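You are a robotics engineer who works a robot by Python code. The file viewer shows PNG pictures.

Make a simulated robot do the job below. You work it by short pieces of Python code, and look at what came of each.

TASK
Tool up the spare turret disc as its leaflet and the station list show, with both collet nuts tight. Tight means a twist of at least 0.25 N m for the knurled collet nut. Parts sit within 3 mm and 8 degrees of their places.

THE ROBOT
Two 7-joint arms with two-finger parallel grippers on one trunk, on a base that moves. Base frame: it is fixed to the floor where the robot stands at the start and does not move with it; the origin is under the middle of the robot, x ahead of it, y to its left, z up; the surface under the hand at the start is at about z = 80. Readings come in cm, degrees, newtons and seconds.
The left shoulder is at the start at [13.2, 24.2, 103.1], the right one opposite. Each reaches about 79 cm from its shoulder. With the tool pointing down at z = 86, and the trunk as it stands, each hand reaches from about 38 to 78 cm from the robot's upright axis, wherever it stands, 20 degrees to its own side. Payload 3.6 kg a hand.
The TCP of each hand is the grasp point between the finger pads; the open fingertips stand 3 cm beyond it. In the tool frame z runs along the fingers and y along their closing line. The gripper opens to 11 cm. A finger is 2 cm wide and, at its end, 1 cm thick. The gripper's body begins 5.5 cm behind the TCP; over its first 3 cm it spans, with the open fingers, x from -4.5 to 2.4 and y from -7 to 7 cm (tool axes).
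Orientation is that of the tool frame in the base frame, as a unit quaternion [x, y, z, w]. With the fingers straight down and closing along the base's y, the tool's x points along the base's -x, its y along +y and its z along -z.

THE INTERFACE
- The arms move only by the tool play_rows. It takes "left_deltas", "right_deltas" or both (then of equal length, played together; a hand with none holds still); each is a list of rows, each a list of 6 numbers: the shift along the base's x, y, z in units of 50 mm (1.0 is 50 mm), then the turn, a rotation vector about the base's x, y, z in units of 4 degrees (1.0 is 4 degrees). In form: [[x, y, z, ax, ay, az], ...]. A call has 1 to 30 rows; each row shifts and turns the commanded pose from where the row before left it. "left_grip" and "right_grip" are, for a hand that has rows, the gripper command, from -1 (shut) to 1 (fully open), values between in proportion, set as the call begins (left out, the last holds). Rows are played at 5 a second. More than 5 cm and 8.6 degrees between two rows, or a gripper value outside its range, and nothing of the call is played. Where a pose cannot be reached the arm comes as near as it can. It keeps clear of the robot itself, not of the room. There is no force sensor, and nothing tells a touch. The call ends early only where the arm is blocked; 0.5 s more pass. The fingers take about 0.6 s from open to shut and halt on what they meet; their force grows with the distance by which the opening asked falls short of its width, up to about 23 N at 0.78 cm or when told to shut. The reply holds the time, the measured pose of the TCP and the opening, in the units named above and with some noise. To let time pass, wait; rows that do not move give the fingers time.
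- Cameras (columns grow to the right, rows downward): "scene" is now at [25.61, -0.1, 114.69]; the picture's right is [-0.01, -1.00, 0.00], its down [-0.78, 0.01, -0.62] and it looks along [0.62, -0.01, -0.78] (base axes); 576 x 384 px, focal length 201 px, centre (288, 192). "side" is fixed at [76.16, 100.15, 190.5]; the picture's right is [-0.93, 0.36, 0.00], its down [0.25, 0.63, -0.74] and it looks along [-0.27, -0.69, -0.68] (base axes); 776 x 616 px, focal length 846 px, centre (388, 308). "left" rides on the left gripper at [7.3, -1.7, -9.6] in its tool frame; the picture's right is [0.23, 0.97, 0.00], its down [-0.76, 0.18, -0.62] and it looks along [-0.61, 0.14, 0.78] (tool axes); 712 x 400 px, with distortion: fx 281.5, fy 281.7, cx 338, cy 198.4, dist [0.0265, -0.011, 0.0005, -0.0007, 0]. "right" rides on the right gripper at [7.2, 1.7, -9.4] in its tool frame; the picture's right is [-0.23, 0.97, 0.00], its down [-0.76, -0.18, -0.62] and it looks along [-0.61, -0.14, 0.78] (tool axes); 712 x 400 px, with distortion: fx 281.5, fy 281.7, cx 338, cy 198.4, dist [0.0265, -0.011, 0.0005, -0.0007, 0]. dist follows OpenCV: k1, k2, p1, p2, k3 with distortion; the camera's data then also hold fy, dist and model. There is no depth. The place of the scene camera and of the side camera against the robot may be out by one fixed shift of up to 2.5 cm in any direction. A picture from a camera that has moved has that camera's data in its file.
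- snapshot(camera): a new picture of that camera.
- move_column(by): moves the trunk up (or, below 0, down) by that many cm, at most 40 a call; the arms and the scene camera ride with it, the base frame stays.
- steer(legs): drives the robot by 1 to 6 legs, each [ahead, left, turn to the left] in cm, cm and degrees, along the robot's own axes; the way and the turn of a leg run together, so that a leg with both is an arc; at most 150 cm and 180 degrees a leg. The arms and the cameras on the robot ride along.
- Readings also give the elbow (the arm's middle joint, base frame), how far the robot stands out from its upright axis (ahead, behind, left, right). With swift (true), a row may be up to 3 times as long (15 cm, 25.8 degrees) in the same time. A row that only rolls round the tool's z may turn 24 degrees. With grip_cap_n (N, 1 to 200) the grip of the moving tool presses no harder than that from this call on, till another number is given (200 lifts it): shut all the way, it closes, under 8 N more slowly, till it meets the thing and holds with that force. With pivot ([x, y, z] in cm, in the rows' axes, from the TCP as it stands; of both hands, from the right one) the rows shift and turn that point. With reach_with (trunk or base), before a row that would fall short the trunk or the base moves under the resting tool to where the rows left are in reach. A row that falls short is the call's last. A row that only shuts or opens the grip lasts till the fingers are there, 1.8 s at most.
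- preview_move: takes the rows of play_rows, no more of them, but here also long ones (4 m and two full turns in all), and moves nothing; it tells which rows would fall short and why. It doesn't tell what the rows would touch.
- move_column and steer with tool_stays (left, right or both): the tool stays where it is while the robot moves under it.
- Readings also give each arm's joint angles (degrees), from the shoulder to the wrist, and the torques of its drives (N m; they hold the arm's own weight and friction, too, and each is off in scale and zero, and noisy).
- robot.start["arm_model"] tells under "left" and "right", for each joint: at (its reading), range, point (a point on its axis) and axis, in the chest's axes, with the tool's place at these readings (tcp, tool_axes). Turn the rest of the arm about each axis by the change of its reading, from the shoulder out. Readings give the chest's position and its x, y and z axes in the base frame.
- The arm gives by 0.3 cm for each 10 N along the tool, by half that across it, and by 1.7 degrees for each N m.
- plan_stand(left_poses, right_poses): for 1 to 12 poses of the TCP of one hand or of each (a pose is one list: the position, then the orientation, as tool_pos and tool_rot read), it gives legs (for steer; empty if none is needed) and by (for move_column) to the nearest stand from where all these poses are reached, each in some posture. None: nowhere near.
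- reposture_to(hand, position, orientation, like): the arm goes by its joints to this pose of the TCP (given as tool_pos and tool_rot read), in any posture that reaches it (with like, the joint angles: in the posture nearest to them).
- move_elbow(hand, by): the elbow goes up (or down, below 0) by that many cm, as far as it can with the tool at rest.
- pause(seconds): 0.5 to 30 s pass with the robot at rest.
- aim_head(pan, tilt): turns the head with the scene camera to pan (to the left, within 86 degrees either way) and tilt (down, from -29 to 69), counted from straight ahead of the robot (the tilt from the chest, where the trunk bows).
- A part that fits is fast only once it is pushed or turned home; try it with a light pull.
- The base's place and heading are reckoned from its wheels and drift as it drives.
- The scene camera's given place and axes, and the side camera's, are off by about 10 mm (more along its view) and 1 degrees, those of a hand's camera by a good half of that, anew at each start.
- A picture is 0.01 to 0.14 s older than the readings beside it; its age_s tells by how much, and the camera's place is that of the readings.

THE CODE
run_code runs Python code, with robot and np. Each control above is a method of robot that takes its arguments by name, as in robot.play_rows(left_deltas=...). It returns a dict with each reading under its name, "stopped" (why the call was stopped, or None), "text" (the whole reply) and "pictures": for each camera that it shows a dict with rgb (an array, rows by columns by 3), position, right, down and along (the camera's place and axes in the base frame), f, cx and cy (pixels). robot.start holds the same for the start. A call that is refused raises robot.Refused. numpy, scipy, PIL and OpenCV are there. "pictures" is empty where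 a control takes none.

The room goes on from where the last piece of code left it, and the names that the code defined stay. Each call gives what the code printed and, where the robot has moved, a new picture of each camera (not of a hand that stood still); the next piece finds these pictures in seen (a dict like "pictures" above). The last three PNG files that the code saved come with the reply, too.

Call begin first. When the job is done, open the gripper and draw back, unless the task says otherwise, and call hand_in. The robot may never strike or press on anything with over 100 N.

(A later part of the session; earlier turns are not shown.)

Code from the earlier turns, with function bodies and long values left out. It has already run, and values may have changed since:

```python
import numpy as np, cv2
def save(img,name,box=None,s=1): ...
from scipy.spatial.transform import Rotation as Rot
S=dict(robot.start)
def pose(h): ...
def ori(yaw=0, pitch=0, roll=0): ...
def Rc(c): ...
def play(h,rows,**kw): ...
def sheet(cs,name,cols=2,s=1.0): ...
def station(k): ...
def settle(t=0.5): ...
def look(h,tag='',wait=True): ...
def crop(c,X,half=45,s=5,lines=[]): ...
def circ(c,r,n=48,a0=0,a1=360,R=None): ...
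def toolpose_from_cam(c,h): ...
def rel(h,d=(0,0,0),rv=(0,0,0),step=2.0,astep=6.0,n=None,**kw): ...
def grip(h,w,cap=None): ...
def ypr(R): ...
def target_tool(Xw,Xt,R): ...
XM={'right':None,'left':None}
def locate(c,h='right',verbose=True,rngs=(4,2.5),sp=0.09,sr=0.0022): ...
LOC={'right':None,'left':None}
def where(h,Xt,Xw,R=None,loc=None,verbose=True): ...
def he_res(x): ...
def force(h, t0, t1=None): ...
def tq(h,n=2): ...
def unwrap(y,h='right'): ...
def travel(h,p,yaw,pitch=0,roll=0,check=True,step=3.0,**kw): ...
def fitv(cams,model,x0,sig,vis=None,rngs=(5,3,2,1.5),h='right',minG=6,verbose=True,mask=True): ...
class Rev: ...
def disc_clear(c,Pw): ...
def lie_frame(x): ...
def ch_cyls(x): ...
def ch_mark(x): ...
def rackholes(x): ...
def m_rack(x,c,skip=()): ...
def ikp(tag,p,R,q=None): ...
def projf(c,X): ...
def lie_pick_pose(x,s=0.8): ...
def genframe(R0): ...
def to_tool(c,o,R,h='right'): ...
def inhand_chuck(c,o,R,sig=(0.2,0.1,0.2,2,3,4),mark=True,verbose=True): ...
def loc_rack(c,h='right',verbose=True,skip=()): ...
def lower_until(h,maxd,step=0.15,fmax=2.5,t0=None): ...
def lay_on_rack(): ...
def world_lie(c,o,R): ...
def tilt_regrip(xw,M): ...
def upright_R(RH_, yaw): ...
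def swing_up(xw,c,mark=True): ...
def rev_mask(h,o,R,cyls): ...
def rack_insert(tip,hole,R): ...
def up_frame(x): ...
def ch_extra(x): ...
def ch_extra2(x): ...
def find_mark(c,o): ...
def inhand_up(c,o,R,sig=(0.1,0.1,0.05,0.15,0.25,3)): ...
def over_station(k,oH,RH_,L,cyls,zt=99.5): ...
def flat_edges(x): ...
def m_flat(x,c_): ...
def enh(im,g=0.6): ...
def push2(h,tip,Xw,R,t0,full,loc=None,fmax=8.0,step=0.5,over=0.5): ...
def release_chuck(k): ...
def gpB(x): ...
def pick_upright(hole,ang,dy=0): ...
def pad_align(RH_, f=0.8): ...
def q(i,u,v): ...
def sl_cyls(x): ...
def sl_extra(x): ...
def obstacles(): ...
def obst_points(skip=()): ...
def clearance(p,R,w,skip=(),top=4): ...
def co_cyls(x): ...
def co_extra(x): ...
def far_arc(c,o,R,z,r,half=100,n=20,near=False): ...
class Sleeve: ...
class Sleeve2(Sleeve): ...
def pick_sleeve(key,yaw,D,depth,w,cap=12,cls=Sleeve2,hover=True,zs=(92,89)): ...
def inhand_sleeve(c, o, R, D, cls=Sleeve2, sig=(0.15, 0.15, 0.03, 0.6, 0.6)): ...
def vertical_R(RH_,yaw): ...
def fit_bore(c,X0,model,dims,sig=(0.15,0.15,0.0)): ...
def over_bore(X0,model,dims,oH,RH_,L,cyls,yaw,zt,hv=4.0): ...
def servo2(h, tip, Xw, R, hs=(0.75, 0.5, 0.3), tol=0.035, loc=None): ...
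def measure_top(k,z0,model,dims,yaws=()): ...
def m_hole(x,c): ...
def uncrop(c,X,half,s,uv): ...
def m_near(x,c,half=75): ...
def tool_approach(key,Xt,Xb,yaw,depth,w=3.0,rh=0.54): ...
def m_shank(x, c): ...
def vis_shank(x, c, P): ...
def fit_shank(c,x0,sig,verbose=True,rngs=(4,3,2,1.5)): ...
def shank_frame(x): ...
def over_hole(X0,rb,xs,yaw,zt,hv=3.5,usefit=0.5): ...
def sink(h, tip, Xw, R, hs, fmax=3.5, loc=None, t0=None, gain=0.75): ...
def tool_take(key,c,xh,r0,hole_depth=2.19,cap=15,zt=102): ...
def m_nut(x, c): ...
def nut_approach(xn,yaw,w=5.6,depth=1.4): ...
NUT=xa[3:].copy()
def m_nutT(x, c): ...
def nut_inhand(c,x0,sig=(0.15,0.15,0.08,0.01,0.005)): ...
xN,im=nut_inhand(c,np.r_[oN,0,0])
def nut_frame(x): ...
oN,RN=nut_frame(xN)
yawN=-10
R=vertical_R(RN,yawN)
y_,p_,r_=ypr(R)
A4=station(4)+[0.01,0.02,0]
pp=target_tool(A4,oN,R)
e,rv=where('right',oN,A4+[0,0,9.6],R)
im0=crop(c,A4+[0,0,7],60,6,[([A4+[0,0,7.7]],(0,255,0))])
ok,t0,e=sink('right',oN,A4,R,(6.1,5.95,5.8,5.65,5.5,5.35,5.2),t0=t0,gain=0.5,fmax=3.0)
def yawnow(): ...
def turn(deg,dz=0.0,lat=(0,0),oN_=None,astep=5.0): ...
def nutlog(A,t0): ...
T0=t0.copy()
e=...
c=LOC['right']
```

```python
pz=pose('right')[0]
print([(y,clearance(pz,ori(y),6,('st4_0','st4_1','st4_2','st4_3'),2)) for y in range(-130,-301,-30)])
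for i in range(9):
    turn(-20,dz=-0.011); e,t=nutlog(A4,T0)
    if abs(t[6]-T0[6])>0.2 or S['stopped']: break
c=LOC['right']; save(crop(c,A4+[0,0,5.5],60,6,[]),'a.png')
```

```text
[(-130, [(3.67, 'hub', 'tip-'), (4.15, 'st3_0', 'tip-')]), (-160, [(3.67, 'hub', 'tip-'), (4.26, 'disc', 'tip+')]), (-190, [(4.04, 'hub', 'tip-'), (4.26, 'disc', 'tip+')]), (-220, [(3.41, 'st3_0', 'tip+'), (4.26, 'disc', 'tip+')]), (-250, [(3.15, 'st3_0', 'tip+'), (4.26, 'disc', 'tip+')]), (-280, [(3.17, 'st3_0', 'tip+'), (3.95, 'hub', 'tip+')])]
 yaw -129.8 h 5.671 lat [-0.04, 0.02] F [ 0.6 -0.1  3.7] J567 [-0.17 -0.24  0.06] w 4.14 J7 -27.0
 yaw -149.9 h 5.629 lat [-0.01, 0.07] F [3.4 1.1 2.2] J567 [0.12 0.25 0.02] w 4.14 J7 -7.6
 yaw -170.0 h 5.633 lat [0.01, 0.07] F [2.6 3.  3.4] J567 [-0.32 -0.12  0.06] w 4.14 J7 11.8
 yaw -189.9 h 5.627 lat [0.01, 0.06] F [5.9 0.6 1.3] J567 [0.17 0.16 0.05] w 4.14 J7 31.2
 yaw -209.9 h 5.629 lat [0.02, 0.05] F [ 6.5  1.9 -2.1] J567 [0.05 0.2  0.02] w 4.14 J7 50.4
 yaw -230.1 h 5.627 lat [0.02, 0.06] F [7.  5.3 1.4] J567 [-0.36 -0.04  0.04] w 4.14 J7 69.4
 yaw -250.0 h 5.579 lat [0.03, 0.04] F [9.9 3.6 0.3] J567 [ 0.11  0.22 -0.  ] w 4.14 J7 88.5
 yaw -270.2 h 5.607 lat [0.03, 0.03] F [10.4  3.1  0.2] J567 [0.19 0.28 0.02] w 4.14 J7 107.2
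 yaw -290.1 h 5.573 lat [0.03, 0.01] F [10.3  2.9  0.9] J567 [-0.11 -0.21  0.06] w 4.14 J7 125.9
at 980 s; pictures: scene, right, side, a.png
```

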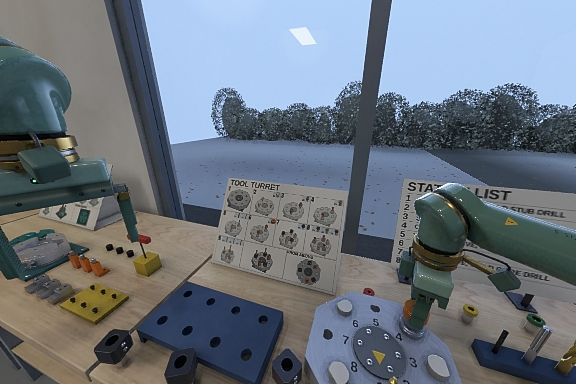

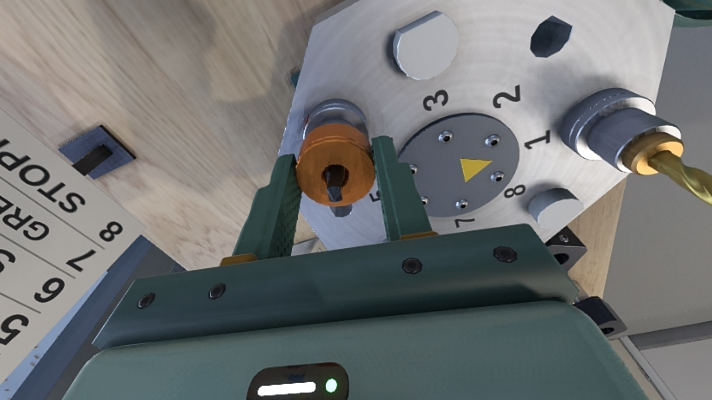

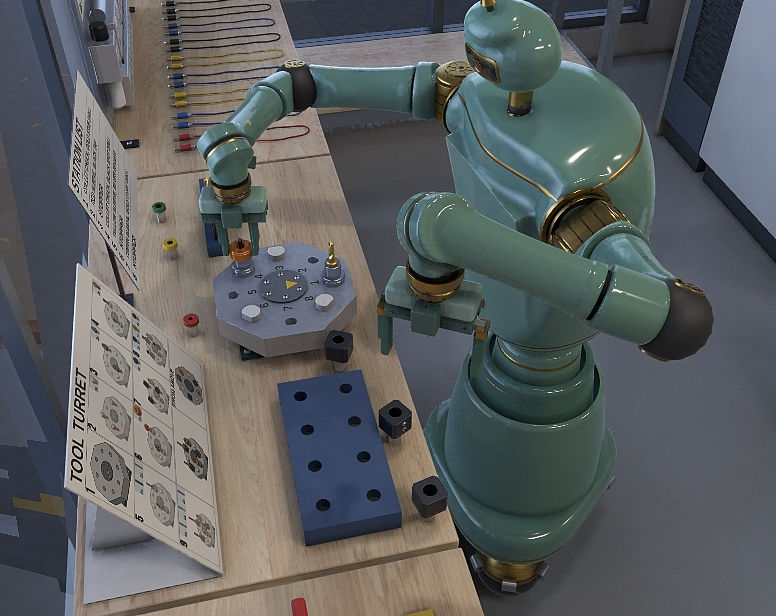

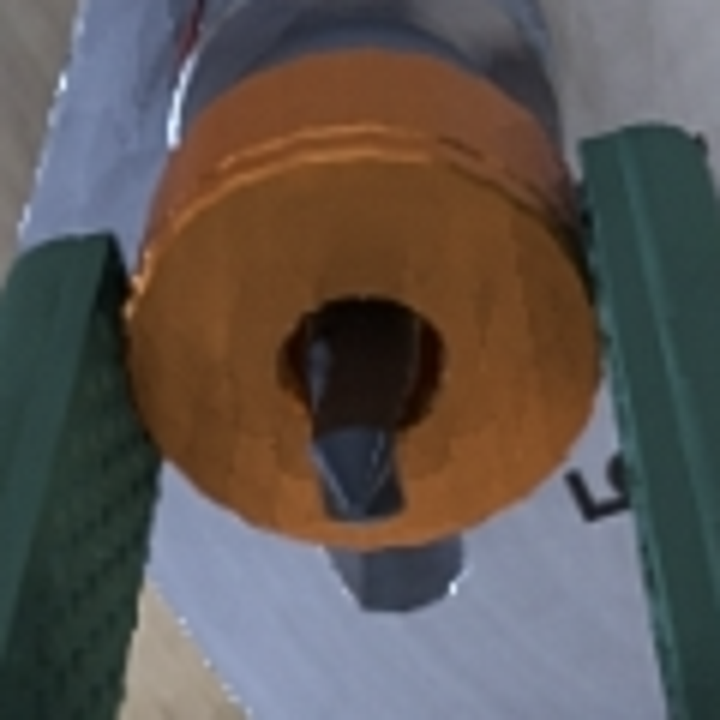

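```python
def nut_world(A,h0,c=None):
    c=LOC['right'] if c is None else c
    def mm(x,c_): return [circ(x[:3],NUT[1],60)]+m_near(np.r_[x[0],x[1],x[2]-NUT[2],NUT[3]],c_,50)
    x=fitv([c],mm,A+[0,0,h0],[0.02,0.02,0.2],rngs=(3,2,1.5),verbose=False)
    return x-A,mm,x
def regrip(A,h0,yaw=-10):
    rel('right',[0,0,0.1]); grip('right',5.8); XM['right']=None
    rel('right',[0,0,0.15])
    turn(yaw-yawnow(),astep=8.0,oN_=[0,0,1.66]); R=ori(yaw)
    XM['right']=rev_mask('right',np.array([0,0,1.66]),np.diag([1,-1,-1.]),[(-NUT[2],0,2.3)])
    o=np.array([0,-0.02,1.66])
    for dz in (0.12,0.0):
        e,rv=where('right',o,A+[0,0,h0+dz],R,verbose=False)
        rel('right',e*[0.8,0.8,1],rv*0.8 if np.linalg.norm(rv)>0.4 else (0,0,0),step=0.3)
    for i in range(3):
        e,rv=where('right',o,A+[0,0,h0],R,verbose=False)
        if np.linalg.norm(e[:2])<0.06: break
        rel('right',e*[0.7,0.7,0.5])
    d,mm,x=nut_world(A,h0); print('open: need',e,rv,'nut at',d)
    t0=tq('right',3); w=grip('right',0,cap=200); t1=tq('right',2); print('w',w,'F',force('right',t0,t1))
    global oN
    e,_=where('right',o,A+[0,0,d[2]],R,verbose=False); pe,Re=toolpose_from_cam(LOC['right'],'right'); oN=Re.inv().apply(A+[0,0,d[2]]-pe); print('nut in tool',oN)
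    return t0
def stroke(A,t0,yend=-290,step=20,lim=0.15,pitch=0.15):
    while yawnow()>yend+5:
        turn(-step,dz=-pitch*step/360); e,t=nutlog(A,t0)
        if abs(t[6]-t0[6])>lim or S['stopped']: print('torque rise'); return False
    return True
T0=regrip(A4,5.57); rel('right',[0,0,-0.08])
stroke(A4,T0)
c=LOC['right']; save(crop(c,A4+[0,0,5.5],60,6,[]),'a.png')
```

```text
open: need [ 0.01 -0.08  0.02] [-0.17 -0.07  0.01] nut at [-0.06 -0.01  5.61]
w 4.06 F [-0.18 -1.32  3.73]
nut in tool [0.07 0.   1.61]
 yaw -29.9 h 5.619 lat [0.03, -0.01] F [ 2.   1.5 -0.8] J567 [0.08 0.28 0.04] w 4.06 J7 -125.1
 yaw -49.9 h 5.604 lat [0.0, 0.0] F [2.1 4.1 1.6] J567 [-0.15  0.35  0.05] w 4.06 J7 -105.4
 yaw -69.8 h 5.6 lat [-0.0, 0.0] F [ 0.5 -0.9  3. ] J567 [0.18 0.22 0.06] w 4.06 J7 -85.5
 yaw -90.0 h 5.586 lat [-0.03, -0.0] F [2.2 0.2 2.1] J567 [0.18 0.22 0.  ] w 4.06 J7 -65.9
 yaw -109.6 h 5.573 lat [-0.03, 0.01] F [0.1 3.9 3.5] J567 [-0.42 -0.08  0.02] w 4.06 J7 -46.6
 yaw -129.7 h 5.597 lat [-0.04, 0.03] F [ 0.6 -0.6  0.1] J567 [-0.28 -0.3   0.  ] w 4.06 J7 -26.8
 yaw -149.6 h 5.545 lat [0.01, 0.07] F [ 5.5  5.6 -1.3] J567 [-0.26  0.22  0.08] w 4.06 J7 -7.1
 yaw -169.7 h 5.548 lat [0.02, 0.08] F [5.9 2.5 0.3] J567 [0.12 0.25 0.02] w 4.06 J7 12.4
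 yaw -190.0 h 5.555 lat [0.03, 0.08] F [6.5 5.1 0.8] J567 [0.01 0.38 0.06] w 4.06 J7 32.1
 yaw -209.8 h 5.562 lat [0.03, 0.08] F [6.3 1.3 1. ] J567 [0.23 0.32 0.04] w 4.06 J7 51.2
 yaw -230.1 h 5.535 lat [0.06, 0.07] F [6.4 1.2 0.2] J567 [ 0.2   0.23 -0.  ] w 4.06 J7 70.5
 yaw -249.8 h 5.506 lat [0.05, 0.06] F [ 6.2  4.5 -1.8] J567 [-0.43 -0.1   0.02] w 4.06 J7 89.2
 yaw -270.0 h 5.537 lat [0.06, 0.05] F [ 9.9  7.4 -5.2] J567 [-0.12  0.28  0.08] w 4.06 J7 108.2
 yaw -290.0 h 5.493 lat [0.06, 0.01] F [ 7.   1.5 -3.6] J567 [ 0.11  0.19 -0.02] w 4.06 J7 126.8
at 1029 s; pictures: scene, side, a.png
```

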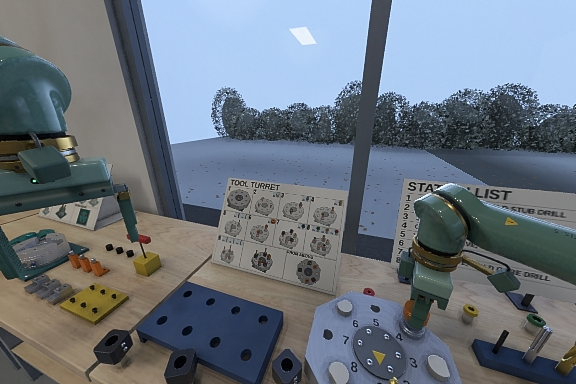

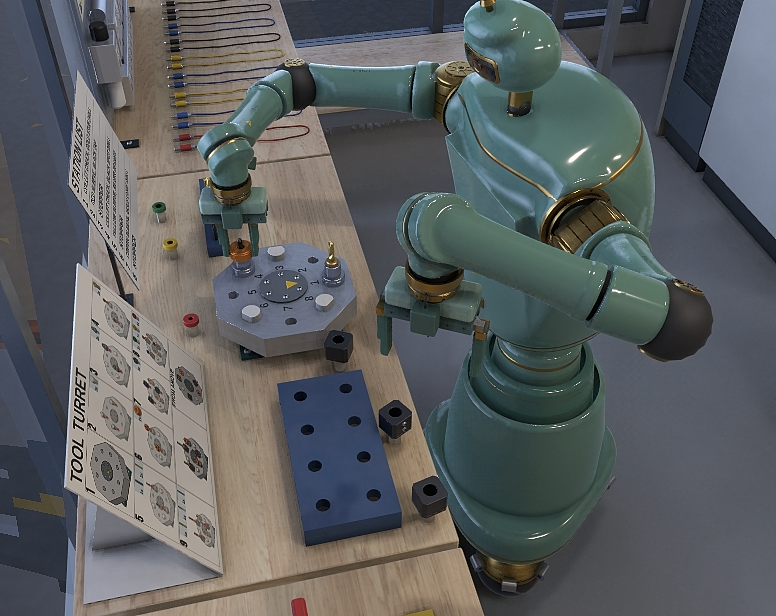

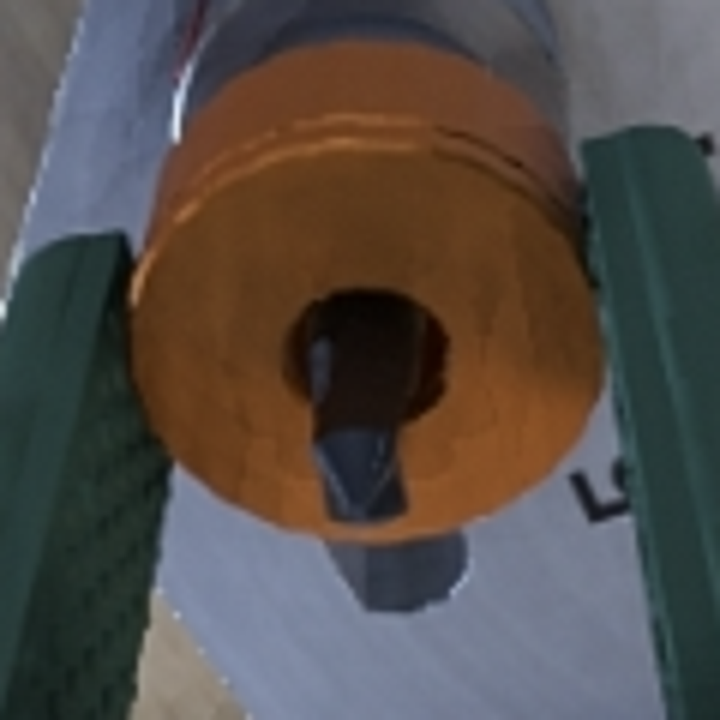

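```python
T0=regrip(A4,5.48); rel('right',[0,0,-0.08])
free=stroke(A4,T0,lim=0.13)
c=LOC['right']; save(crop(c,A4+[0,0,5.5],60,6,[]),'a.png')
```

```text
open: need [ 0.04 -0.02 -0.01] [ 0.07 -0.16 -0.09] nut at [-0.07 -0.02  5.5 ]
w 4.13 F [ 1.25 -0.49  2.56]
nut in tool [ 0.   -0.01  1.68]
 yaw -29.9 h 5.502 lat [-0.02, -0.0] F [-2.3 -4.6  2.7] J567 [ 0.12 -0.2   0.  ] w 4.13 J7 -125.5
 yaw -49.9 h 5.49 lat [-0.03, 0.01] F [ 0.6 -1.4  3.6] J567 [ 0.18 -0.01  0.05] w 4.15 J7 -105.4
 yaw -69.9 h 5.481 lat [-0.03, 0.02] F [-2.3 -6.2  5. ] J567 [ 0.22 -0.34  0.04] w 4.15 J7 -85.5
 yaw -90.0 h 5.456 lat [-0.04, 0.03] F [-2.1 -5.6  2.2] J567 [ 0.08 -0.32  0.04] w 4.15 J7 -65.7
 yaw -110.0 h 5.462 lat [-0.04, 0.02] F [-1.7 -5.3  2.7] J567 [ 0.06 -0.38  0.06] w 4.15 J7 -46.1
 yaw -129.9 h 5.485 lat [-0.04, 0.03] F [-1.6 -5.4  1.8] J567 [ 0.02 -0.32  0.06] w 4.15 J7 -26.4
 yaw -150.0 h 5.44 lat [0.0, 0.05] F [-0.8 -4.7  1.1] J567 [ 0.09 -0.31  0.05] w 4.15 J7 -6.9
 yaw -169.9 h 5.437 lat [0.03, 0.05] F [ 0.6 -4.9  1.3] J567 [ 0.08 -0.29  0.02] w 4.15 J7 12.7
 yaw -190.0 h 5.444 lat [0.02, 0.04] F [ 0.8 -4.   0.9] J567 [ 0.06 -0.3   0.06] w 4.15 J7 32.0
 yaw -210.0 h 5.432 lat [0.04, 0.04] F [ 5.  -2.1  0.2] J567 [0.32 0.04 0.04] w 4.15 J7 51.5
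 yaw -230.0 h 5.417 lat [0.04, 0.02] F [ 3.9 -3.1 -0.4] J567 [ 0.08 -0.26  0.02] w 4.15 J7 70.5
 yaw -250.0 h 5.384 lat [0.03, 0.0] F [ 3.7 -3.2 -0.4] J567 [ 0.14 -0.21  0.06] w 4.15 J7 89.6
 yaw -269.8 h 5.42 lat [0.03, -0.01] F [ 5.6 -1.6 -1.3] J567 [ 0.06 -0.28  0.06] w 4.15 J7 108.1
 yaw -289.8 h 5.385 lat [0.03, -0.03] F [ 9.3 -1.  -1. ] J567 [0.39 0.09 0.06] w 4.15 J7 127.1
at 1076 s; pictures: scene, side, a.png
```

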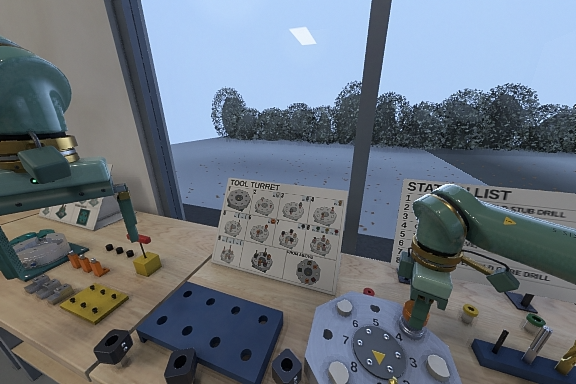

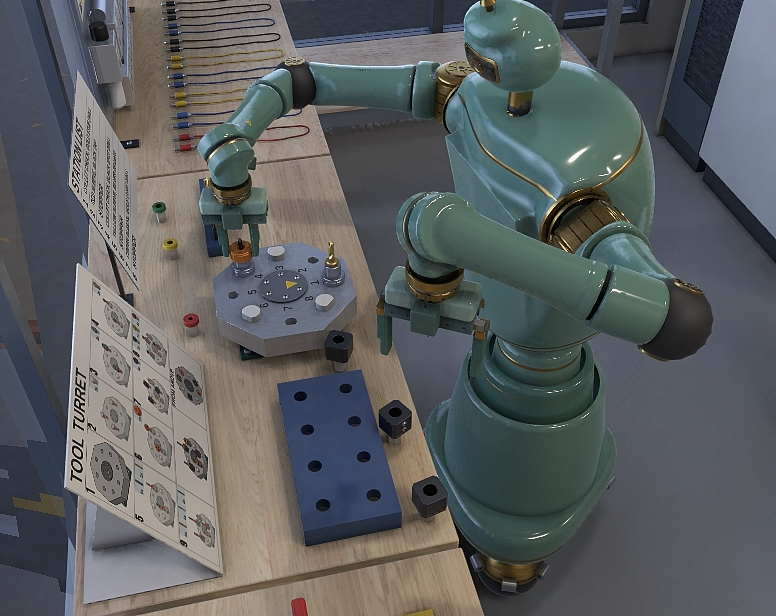

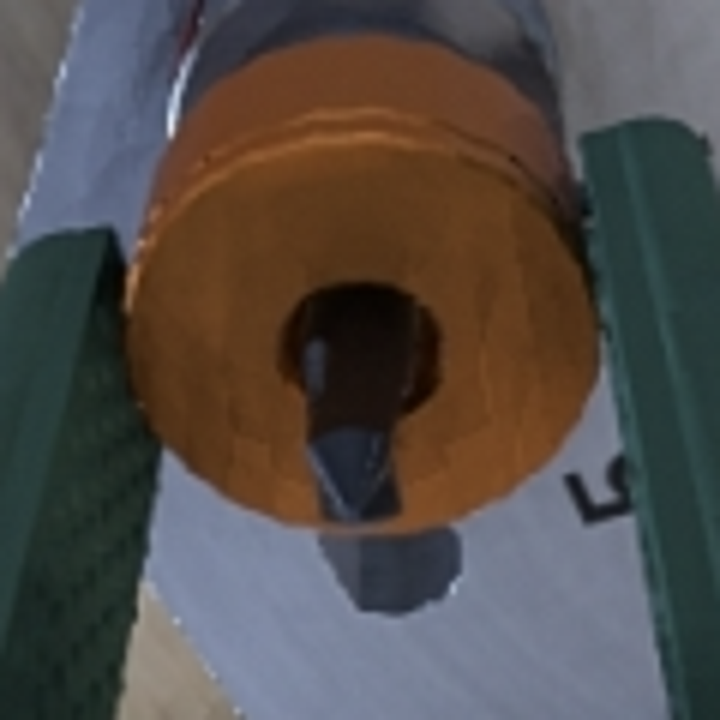

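```python
T0=regrip(A4,5.38); rel('right',[0,0,-0.08])
free=stroke(A4,T0,step=15,lim=0.12)
c=LOC['right']; save(crop(c,A4+[0,0,5.5],60,6,[]),'a.png')
```

```text
open: need [-0.01 -0.04  0.09] [ 0.13 -0.11  0.33] nut at [-0.05 -0.02  5.37]
w 4.14 F [-2.29 -1.55 -0.98]
nut in tool [ 0.   -0.02  1.61]
 yaw -25.2 h 5.362 lat [-0.01, 0.01] F [-2.4 -0.8 -1.9] J567 [-0.29 -0.39 -0.04] w 4.14 J7 -129.7
 yaw -40.0 h 5.362 lat [-0.03, 0.0] F [-2.5  0.1 -3.3] J567 [-0.64 -0.72  0.06] w 4.14 J7 -115.1
 yaw -55.2 h 5.373 lat [-0.03, -0.02] F [-1.9 -0.9 -2.7] J567 [-0.24 -0.36  0.02] w 4.14 J7 -100.2
 yaw -70.2 h 5.361 lat [-0.04, -0.01] F [-2.8 -0.1 -2.7] J567 [-0.51 -0.6   0.08] w 4.14 J7 -85.4
 yaw -85.2 h 5.344 lat [-0.03, -0.0] F [ 0.   0.3 -3.8] J567 [-0.36 -0.48  0.03] w 4.14 J7 -70.5
 yaw -100.2 h 5.328 lat [-0.02, 0.01] F [ 0.6  3.7 -3.9] J567 [-0.58 -0.26  0.07] w 4.14 J7 -55.6
 yaw -115.6 h 5.339 lat [-0.04, 0.0] F [-0.4  0.  -2.9] J567 [-0.34 -0.38  0.03] w 4.14 J7 -40.7
 yaw -130.2 h 5.36 lat [-0.06, 0.02] F [ 0.   1.3 -7.1] J567 [-0.64 -0.7   0.06] w 4.14 J7 -26.1
 yaw -145.4 h 5.305 lat [-0.02, 0.05] F [ 0.6  1.9 -6.3] J567 [-0.44 -0.29  0.04] w 4.14 J7 -11.2
 yaw -160.2 h 5.322 lat [-0.02, 0.06] F [ 0.8  2.4 -6.4] J567 [-0.49 -0.31  0.04] w 4.14 J7 3.2
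 yaw -175.3 h 5.336 lat [-0.01, 0.06] F [ 2.3  1.6 -4.6] J567 [-0.42 -0.34  0.03] w 4.14 J7 18.1
 yaw -190.2 h 5.317 lat [-0.01, 0.04] F [ 1.8  1.7 -9.9] J567 [-0.48 -0.34  0.05] w 4.14 J7 32.5
 yaw -205.1 h 5.319 lat [-0.02, 0.03] F [ 3.5  2.2 -7.7] J567 [-0.43 -0.35  0.04] w 4.14 J7 46.8
 yaw -220.0 h 5.312 lat [-0.02, 0.03] F [ 4.   2.8 -5.5] J567 [-0.38 -0.32  0.04] w 4.14 J7 61.2
 yaw -235.0 h 5.279 lat [0.01, 0.03] F [ 3.9  1.9 -4.7] J567 [-0.37 -0.3  -0.01] w 4.14 J7 75.6
 yaw -250.2 h 5.267 lat [0.0, 0.03] F [ 4.8  4.7 -4.8] J567 [-0.52 -0.18  0.03] w 4.14 J7 90.1
 yaw -265.1 h 5.286 lat [-0.0, 0.01] F [ 7.6  6.2 -6.1] J567 [-0.56 -0.22  0.04] w 4.14 J7 104.2
 yaw -280.5 h 5.274 lat [-0.01, -0.0] F [ 7.5  3.9 -8.6] J567 [-0.34 -0.29  0.05] w 4.14 J7 118.5
 yaw -295.2 h 5.253 lat [0.01, 0.0] F [ 6.6  3.  -8.9] J567 [-0.46 -0.4   0.04] w 4.14 J7 131.7
at 1129 s; pictures: scene, right, side, a.png
```

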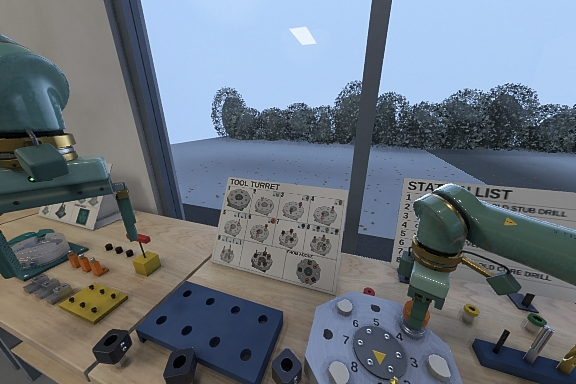

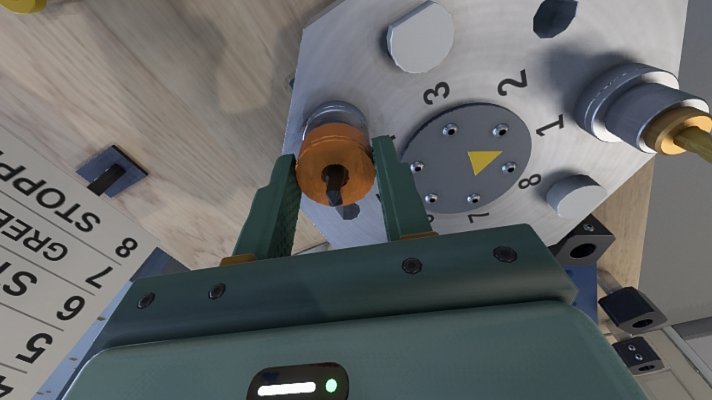

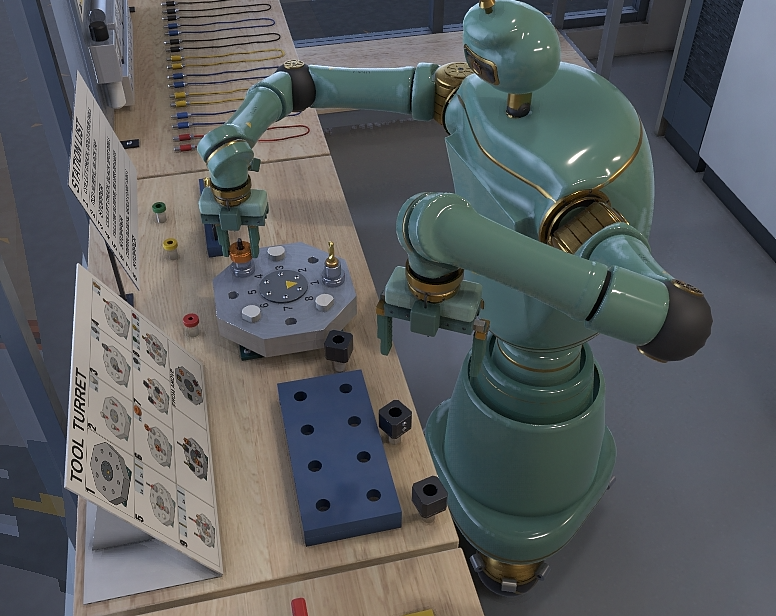

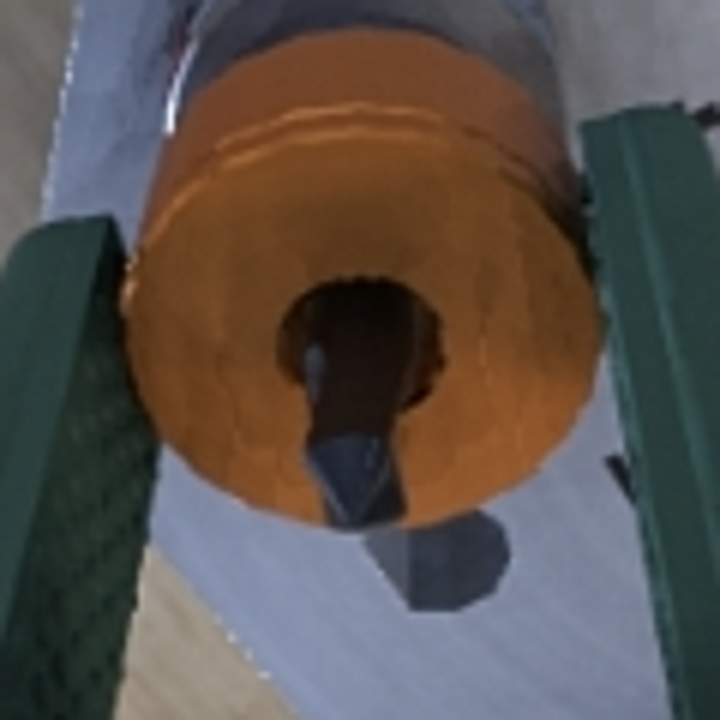

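```python
T0=regrip(A4,5.26); rel('right',[0,0,-0.1]); T0[6]=0.04
free=stroke(A4,T0,step=20,lim=0.12)
c=LOC['right']; save(crop(c,A4+[0,0,5.5],60,6,[]),'a.png')
```

```text
open: need [-0.01 -0.    0.  ] [ 0.07 -0.14 -0.14] nut at [-0.05 -0.03  5.25]
w 4.1 F [ 1.08 -0.77  3.03]
nut in tool [ 0.06 -0.01  1.69]
 yaw -29.8 h 5.256 lat [0.11, -0.06] F [-0.7 -0.6  3.3] J567 [-0.02 -0.02  0.06] w 4.05 J7 -124.5
 yaw -49.9 h 5.245 lat [0.07, -0.08] F [ 2.4  1.6 -1.4] J567 [0.06 0.24 0.  ] w 4.05 J7 -104.6
 yaw -69.9 h 5.249 lat [0.03, -0.1] F [3.9 1.2 1.5] J567 [0.22 0.3  0.02] w 4.05 J7 -84.9
 yaw -89.7 h 5.221 lat [-0.01, -0.09] F [4.2 5.6 0.7] J567 [-0.16  0.38  0.08] w 4.05 J7 -65.6
 yaw -109.6 h 5.213 lat [-0.05, -0.07] F [3.4 3.8 3.9] J567 [-0.12  0.3   0.08] w 4.05 J7 -46.2
 yaw -129.8 h 5.246 lat [-0.07, -0.03] F [7.5 2.7 1.1] J567 [0.34 0.6  0.08] w 4.05 J7 -26.3
 yaw -149.9 h 5.199 lat [-0.06, 0.03] F [ 8.4  3.7 -1.7] J567 [0.4  0.69 0.04] w 4.05 J7 -6.7
 yaw -170.0 h 5.207 lat [-0.05, 0.06] F [8.5 2.4 1.3] J567 [0.45 0.6  0.07] w 4.05 J7 13.0
 yaw -190.0 h 5.209 lat [-0.06, 0.08] F [ 7.8 -0.8  1.4] J567 [0.66 0.46 0.06] w 4.05 J7 32.4
 yaw -209.9 h 5.203 lat [-0.04, 0.12] F [ 9.6  2.6 -2.6] J567 [0.4  0.54 0.06] w 4.05 J7 51.6
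 yaw -229.6 h 5.185 lat [-0.02, 0.13] F [ 9.6  2.2 -4.9] J567 [0.45 0.56 0.06] w 4.05 J7 70.5
 yaw -249.8 h 5.148 lat [0.02, 0.14] F [ 8.4 -1.7 -2.7] J567 [0.49 0.17 0.06] w 4.05 J7 89.6
 yaw -270.0 h 5.176 lat [0.05, 0.12] F [ 7.9 -4.7  0.5] J567 [0.68 0.12 0.06] w 4.05 J7 108.8
 yaw -290.0 h 5.14 lat [0.09, 0.1] F [10.4 -0.7 -3.3] J567 [0.36 0.2  0.06] w 4.05 J7 127.6
at 1175 s; pictures: scene, right, side, a.png
```

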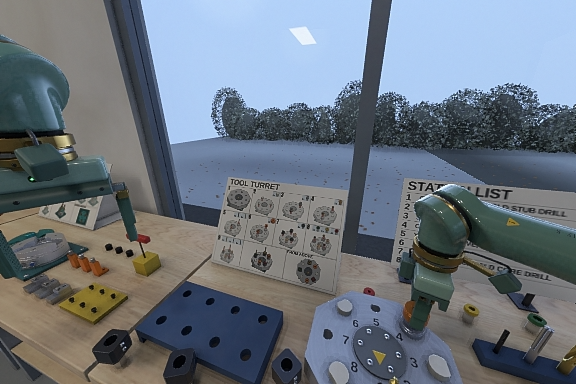

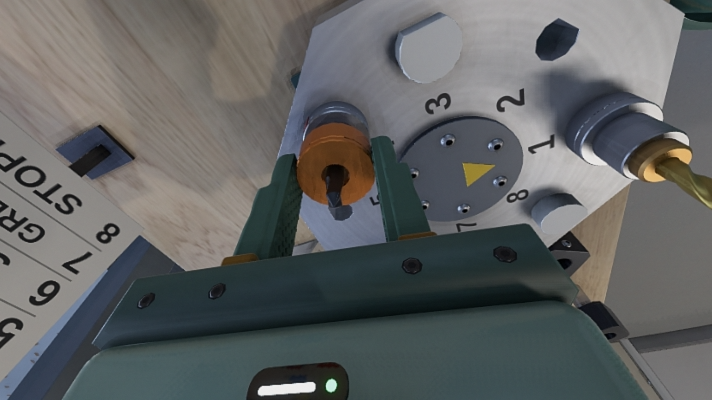

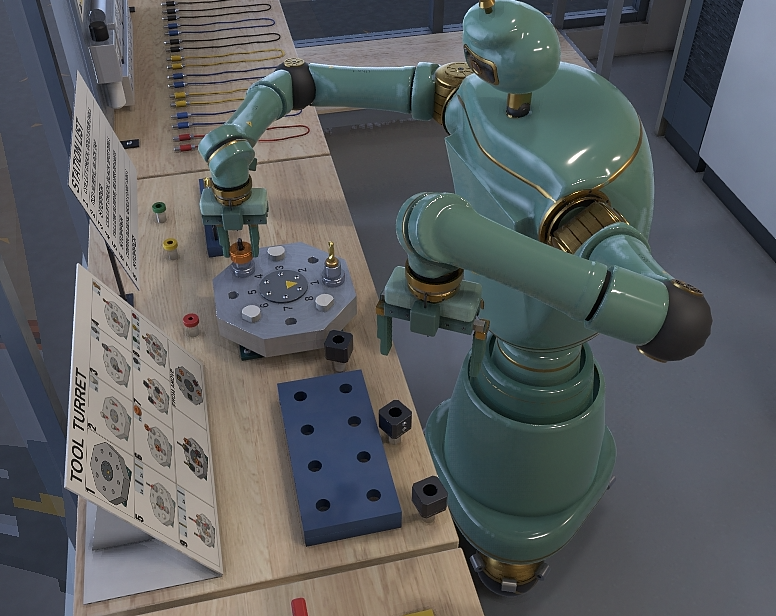

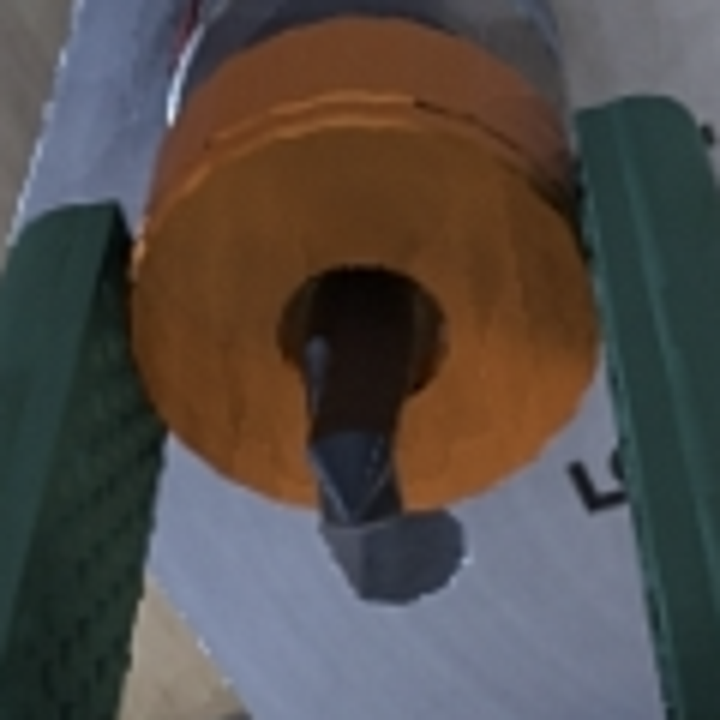

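```python
T0=regrip(A4,5.14); rel('right',[0,0,-0.08]); T0[6]=0.04
free=stroke(A4,T0,step=10,lim=0.11)
c=LOC['right']; save(crop(c,A4+[0,0,5.5],60,6,[]),'a.png')
```

```text
open: need [-0.01  0.05  0.05] [-0.1   0.13  0.11] nut at [-0.07 -0.02  5.17]
w 4.17 F [-0.15 -0.02  1.03]
nut in tool [-0.01 -0.01  1.61]
 yaw -20.0 h 5.174 lat [0.0, 0.0] F [-2.1 -2.1  4.1] J567 [-0.12 -0.3   0.05] w 4.17 J7 -134.4
 yaw -30.0 h 5.175 lat [-0.02, 0.0] F [-0.8 -1.1  1.6] J567 [-0.18 -0.25  0.03] w 4.17 J7 -124.6
 yaw -39.9 h 5.165 lat [-0.03, 0.01] F [-1.3 -0.7  1.2] J567 [-0.2  -0.29  0.03] w 4.17 J7 -114.9
 yaw -49.9 h 5.175 lat [-0.04, 0.0] F [ 0.  -0.2  0.4] J567 [-0.22 -0.28  0.06] w 4.17 J7 -105.0
 yaw -59.8 h 5.179 lat [-0.04, 0.0] F [0.4 0.  0.8] J567 [-0.22 -0.24  0.06] w 4.17 J7 -95.2
 yaw -69.9 h 5.155 lat [-0.03, 0.02] F [ 0.1 -0.1  0.9] J567 [-0.2  -0.24  0.2 ] w 4.17 J7 -85.3
torque rise
at 1204 s; pictures: scene, right, side, a.png
```

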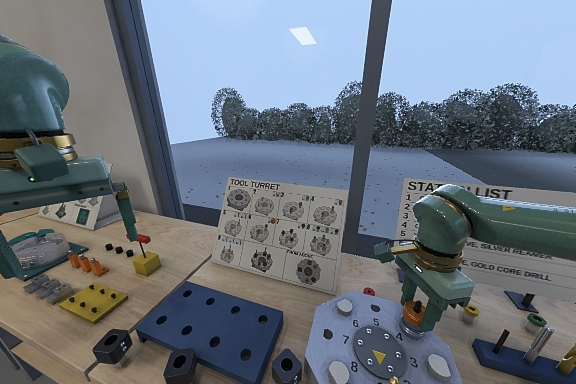

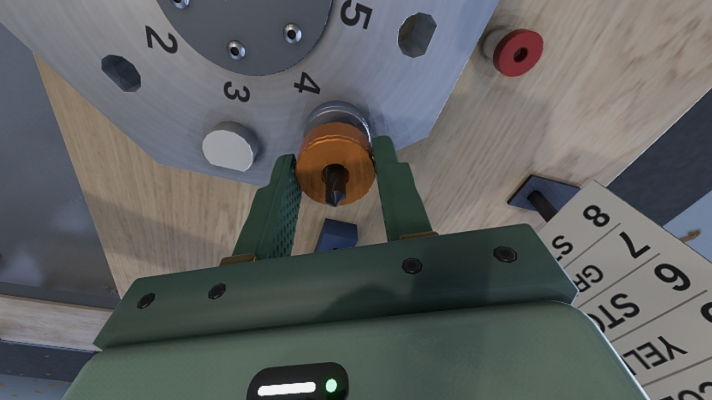

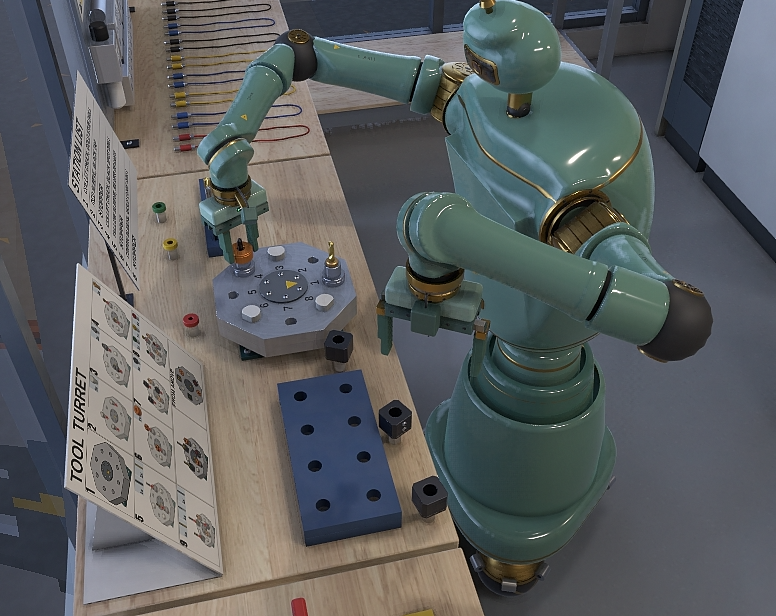

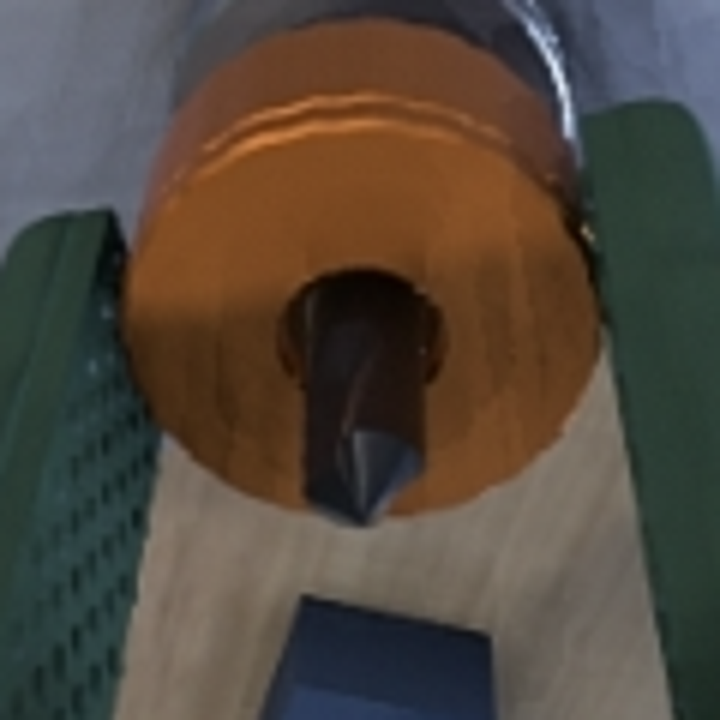

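```python
def tighten(A,goal=0.52,step=3,nmax=25,base=0.03):
    hist=[]
    for i in range(nmax):
        turn(-step); settle(); t=tq('right',3); hist.append(t[6])
        print(' yaw',round(yawnow(),1),'J7 torque',round(t[6],3),'w',S['right_width'],'J7',S['right_joint angles'][6])
        if t[6]>=goal: break
        if len(hist)>6 and max(hist[-5:])<max(hist[:-5])+0.01: print('plateau'); break
    return hist
hist=tighten(A4)
c=look('right'); cl=locate(c,verbose=False); print('disc shift',cl['position']-c['position'],np.degrees(Rot.from_matrix(Rc(c)@Rc(cl).T).as_rotvec()))
save(crop(cl,A4+[0,0,5.5],60,6,[]),'a.png')
```

```text
yaw -72.8 J7 torque 0.117 w 4.17 J7 -82.5
 yaw -76.0 J7 torque 0.15 w 4.14 J7 -79.3
 yaw -78.9 J7 torque 0.107 w 4.12 J7 -76.5
 yaw -81.8 J7 torque 0.117 w 4.09 J7 -73.5
 yaw -84.7 J7 torque 0.133 w 4.0 J7 -70.7
 yaw -88.1 J7 torque 0.15 w 4.0 J7 -67.3
 yaw -91.1 J7 torque 0.13 w 4.0 J7 -64.2
plateau
disc shift [-0.02 -0.01  0.01] [-0.01 -0.1   0.02]
at 1218 s; pictures: scene, right, side, a.png
```

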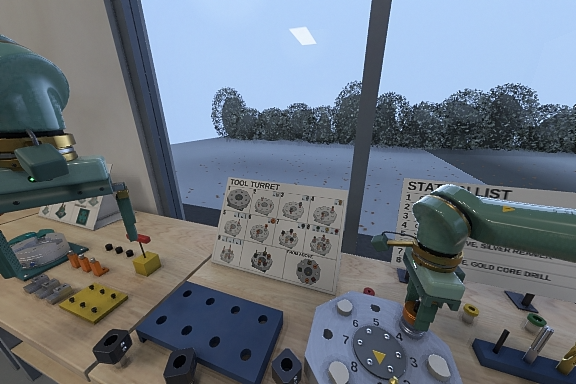

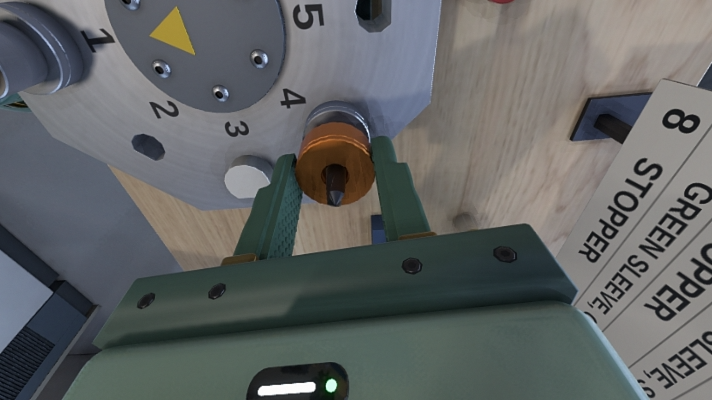

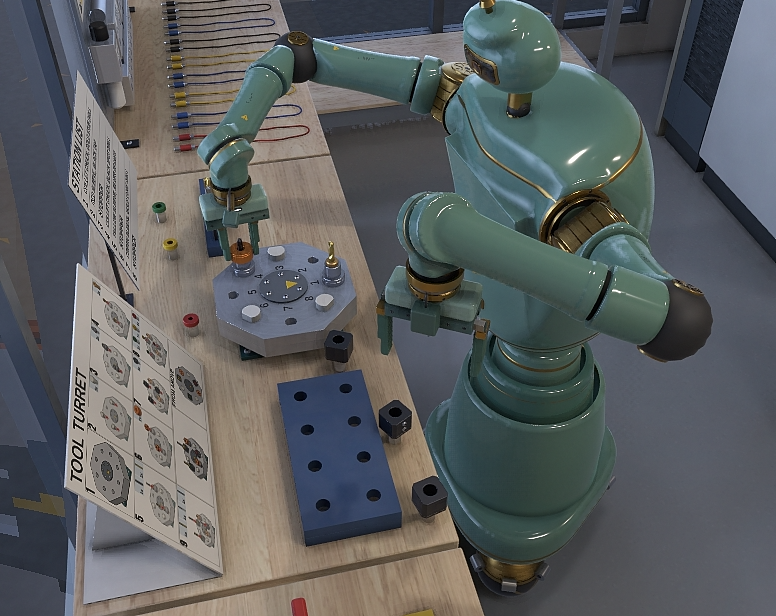

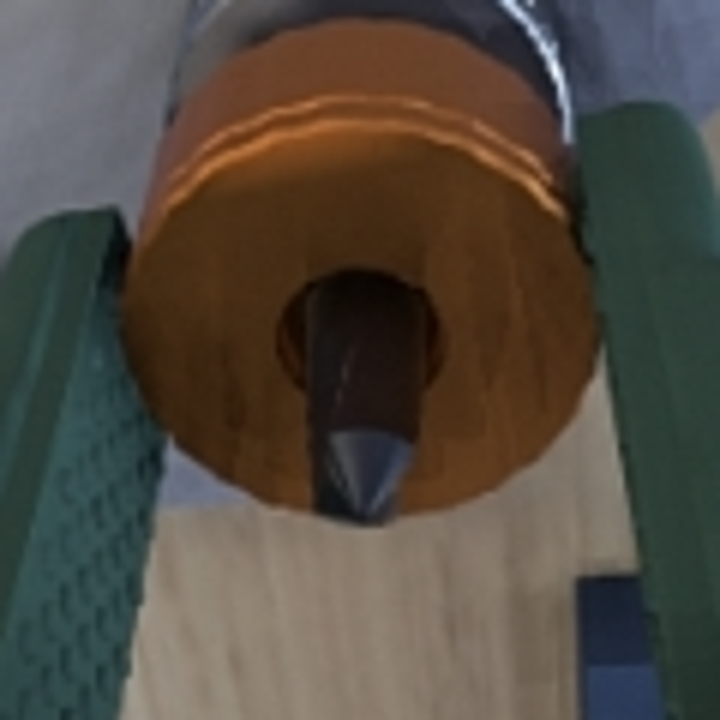

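```python
for i in range(12):
    tA=S['time'] if 'time' in S else None
    turn(-3); a=[S['right_joint torques'][6]]; w0=S['right_width']
    settle(); a.append(S['right_joint torques'][6]); settle(); a.append(S['right_joint torques'][6])
    print(round(yawnow(),1),a,w0,S['right_width'],S['right_joint angles'][6])
print({k:v for k,v in S.items() if k not in('pictures','text')})
```

```text
-94.1 [0.23, 0.22, 0.14] 4.0 4.0 -61.3
-96.8 [0.25, 0.21, 0.17] 4.0 4.0 -58.6
-100.0 [0.29, 0.22, 0.18] 4.0 4.0 -55.6
-102.6 [0.29, 0.26, 0.2] 4.0 4.0 -53.0
-105.8 [0.31, 0.22, 0.19] 4.0 4.0 -49.8
-108.8 [0.28, 0.25, 0.23] 4.0 4.0 -46.9
-111.9 [0.36, 0.25, 0.18] 4.0 4.0 -43.9
-114.8 [0.34, 0.27, 0.2] 4.0 4.0 -40.9
-117.7 [0.42, 0.28, 0.26] 4.0 4.0 -38.1
-120.7 [0.39, 0.27, 0.22] 4.0 4.0 -35.2
-123.6 [0.34, 0.28, 0.22] 4.0 4.0 -32.4
-126.6 [0.41, 0.34, 0.25] 4.0 4.0 -29.4
{'stopped': None, 'time_s': 1235.6, 'left_tool_pos': [41.66, 30.7, 111.95], 'left_tool_rot': [-0.425, 0.905, 0.001, 0.0], 'left_width': 11.01, 'left_joint angles': [161.2, 65.8, -121.2, 108.5, -111.0, 132.6, -138.8], 'left_joint torques': [9.39, -7.67, 7.38, -2.46, 0.01, 0.09, 0.02], 'left_elbow': [18.82, 45.94, 122.38], 'right_tool_pos': [56.2, -21.74, 94.1], 'right_tool_rot': [0.893, 0.449, 0.0, -0.002], 'right_width': 4.0, 'right_joint angles': [115.5, 32.1, -103.0, 88.8, -110.6, 101.2, -29.4], 'right_joint torques': [18.37, -0.44, 10.94, -1.94, -0.27, -0.2, 0.25], 'right_elbow': [37.35, -43.57, 115.67], 'trunk travel left (down, up)': [-22.0, 54.3], 'robot x, y, heading': [-0.34, -5.72, 0.4], 'stands out': [64.8, 27.4, 59.0, 45.5], 'chest position': [8.03, -5.47, 110.74], 'chest axes': [[0.9737, 0.0055, -0.2278], [-0.0056, 1.0, 0.0], [0.2278, 0.0013, 0.9737]], 'head pan, tilt': [10.0, 19.9], 'arm_model': {'left':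 {'at': [147.16, 31.53, -79.97, 106.11, -98.94, 136.22, -146.88], 'range': [[-66.0, 170.0], [-23.0, 147.0], [-147.0, 147.0], [2.0, 144.0], [-164.0, 164.0], [-164.0, 164.0], [-172.0, 172.0]], 'point': [[1.93, 17.37, 0.01], [1.93, 24.18, 0.01], [6.25, 29.07, 6.72], [16.72, 38.04, 23.9], [18.12, 30.06, 29.17], [18.1, 11.43, 35.19], [19.82, 11.42, 29.97]], 'axis': [[0.0, -1.0, 0.0], [-0.8405, 0.0, 0.5418], [-0.4618, -0.523, -0.7164], [0.877, -0.1484, -0.457], [0.0007, 0.9515, -0.3076], [0.2933, 0.7264, 0.6215], [-0.3117, 0.0014, 0.9502]], 'slides': [False, False, False, False, False, False, False], 'tcp': [24.02, 11.4, 17.14], 'tool_axes': [[-0.9502, -0.001, -0.3117], [-0.0005, 1.0, -0.0016], [0.3117, -0.0014, -0.9502]]}, 'right': {'at': [144.71, 46.7, -75.19, 118.55, -102.04, 143.55, -152.76], 'range': [[-66.0, 170.0], [-23.0, 147.0], [-147.0, 147.0], [2.0, 144.0], [-164.0, 164.0], [-164.0, 164.0], [-172.0, 172.0]], 'point': [[1.93, -17.36, 0.01], [1.93, -24.17, 0.01], [5.63, -30.98, 5.25], [14.85, -44.94, 19.59], [16.0, -37.3, 25.41], [15.69, -19.09, 32.59], [17.41, -19.08, 27.37]], 'axis': [[0.0, -1.0, 0.0], [0.8166, 0.0, -0.5772], [0.3959, -0.7277, 0.5601], [-0.8969, -0.1753, 0.4061], [-0.0159, 0.9302, 0.3666], [-0.2203, 0.7699, -0.5989], [0.3127, 0.0003, -0.9499]], 'slides': [False, False, False, False, False, False, False], 'tcp': [21.63, -19.08, 14.55], 'tool_axes': [[-0.9499, -0.0002, -0.3127], [-0.0003, 1.0, 0.0002], [0.3127, 0.0003, -0.9499]]}}, 'right hand out of reach, approached as far as the arm can': 'row 1 (row 1: the arm is stretched; short by 0.9 cm and 1.0 degrees)', "right joints allow a turn about the tool's z of": [220.0, -140.0], 'left hand out of reach, approached as far as the arm can': 'row 1', "left joints allow a turn about the tool's z of": [50.0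, -300.0]}
at 1236 s; pictures: scene, right, side
```

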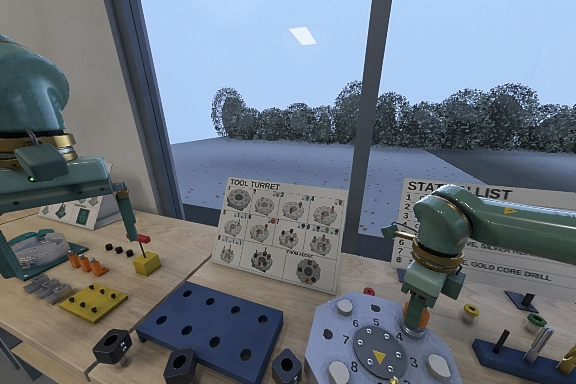

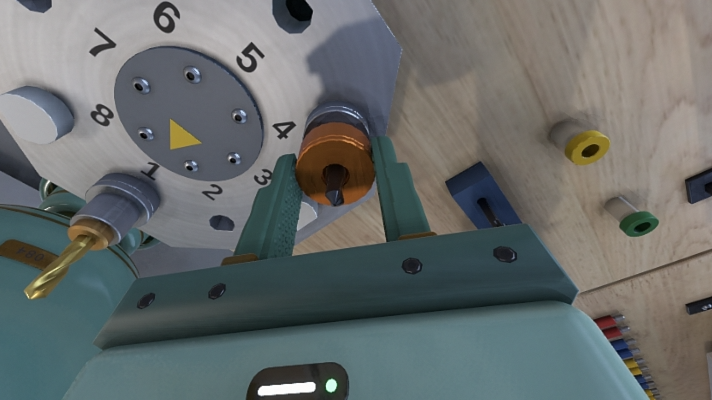

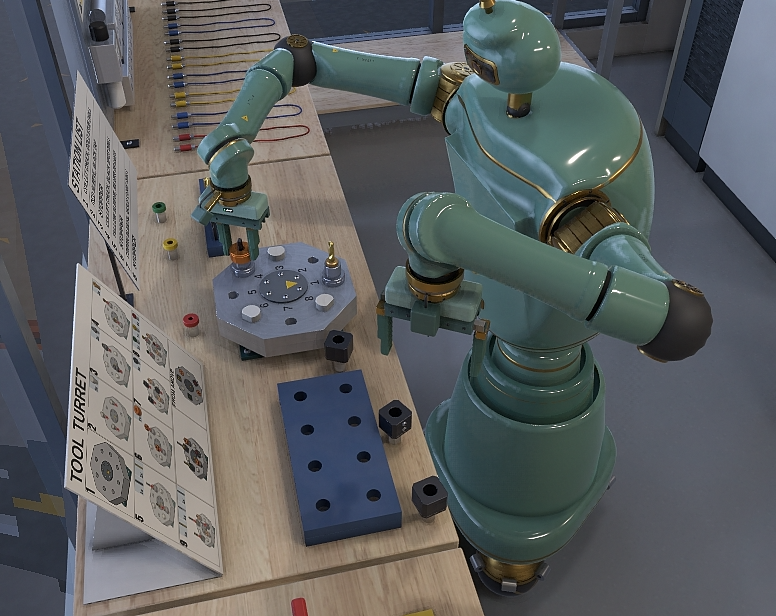

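```python
def tighten(goal=0.56,step=3,nmax=20,ymin=-295):
    hist=[]; w00=S['right_width']
    for i in range(nmax):
        turn(-step); a=[S['right_joint torques'][6]]
        settle(); a.append(S['right_joint torques'][6]); settle(); a.append(S['right_joint torques'][6]); hist.append(a[0])
        print(round(yawnow(),1),a,S['right_width'])
        if len(hist)>1 and np.mean(hist[-2:])>=goal: print('goal'); break
        if S['right_width']>w00+0.06: print('slip'); break
        w00=min(w00,S['right_width'])
        if yawnow()<ymin or S['stopped']: break
    return hist
hist=tighten()
c=look('right'); cl=locate(c,verbose=False); print('disc shift',cl['position']-c['position'],np.degrees(Rot.from_matrix(Rc(c)@Rc(cl).T).as_rotvec()))
nutlog(A4,T0)
save(crop(cl,A4+[0,0,5.5],60,6,[]),'a.png')
```

```text
-129.4 [0.43, 0.31, 0.25] 4.0
-132.6 [0.44, 0.32, 0.27] 4.0
-135.7 [0.41, 0.29, 0.3] 4.07
slip
disc shift [-0.08  0.04  0.1 ] [-0.07  0.    0.04]
 yaw -135.8 h 5.141 lat [-0.04, 0.02] F [ 2.6  5.5 -3.8] J567 [-0.56 -0.13  0.22] w 4.07 J7 -20.5
at 1242 s; pictures: scene, right, side, a.png
```

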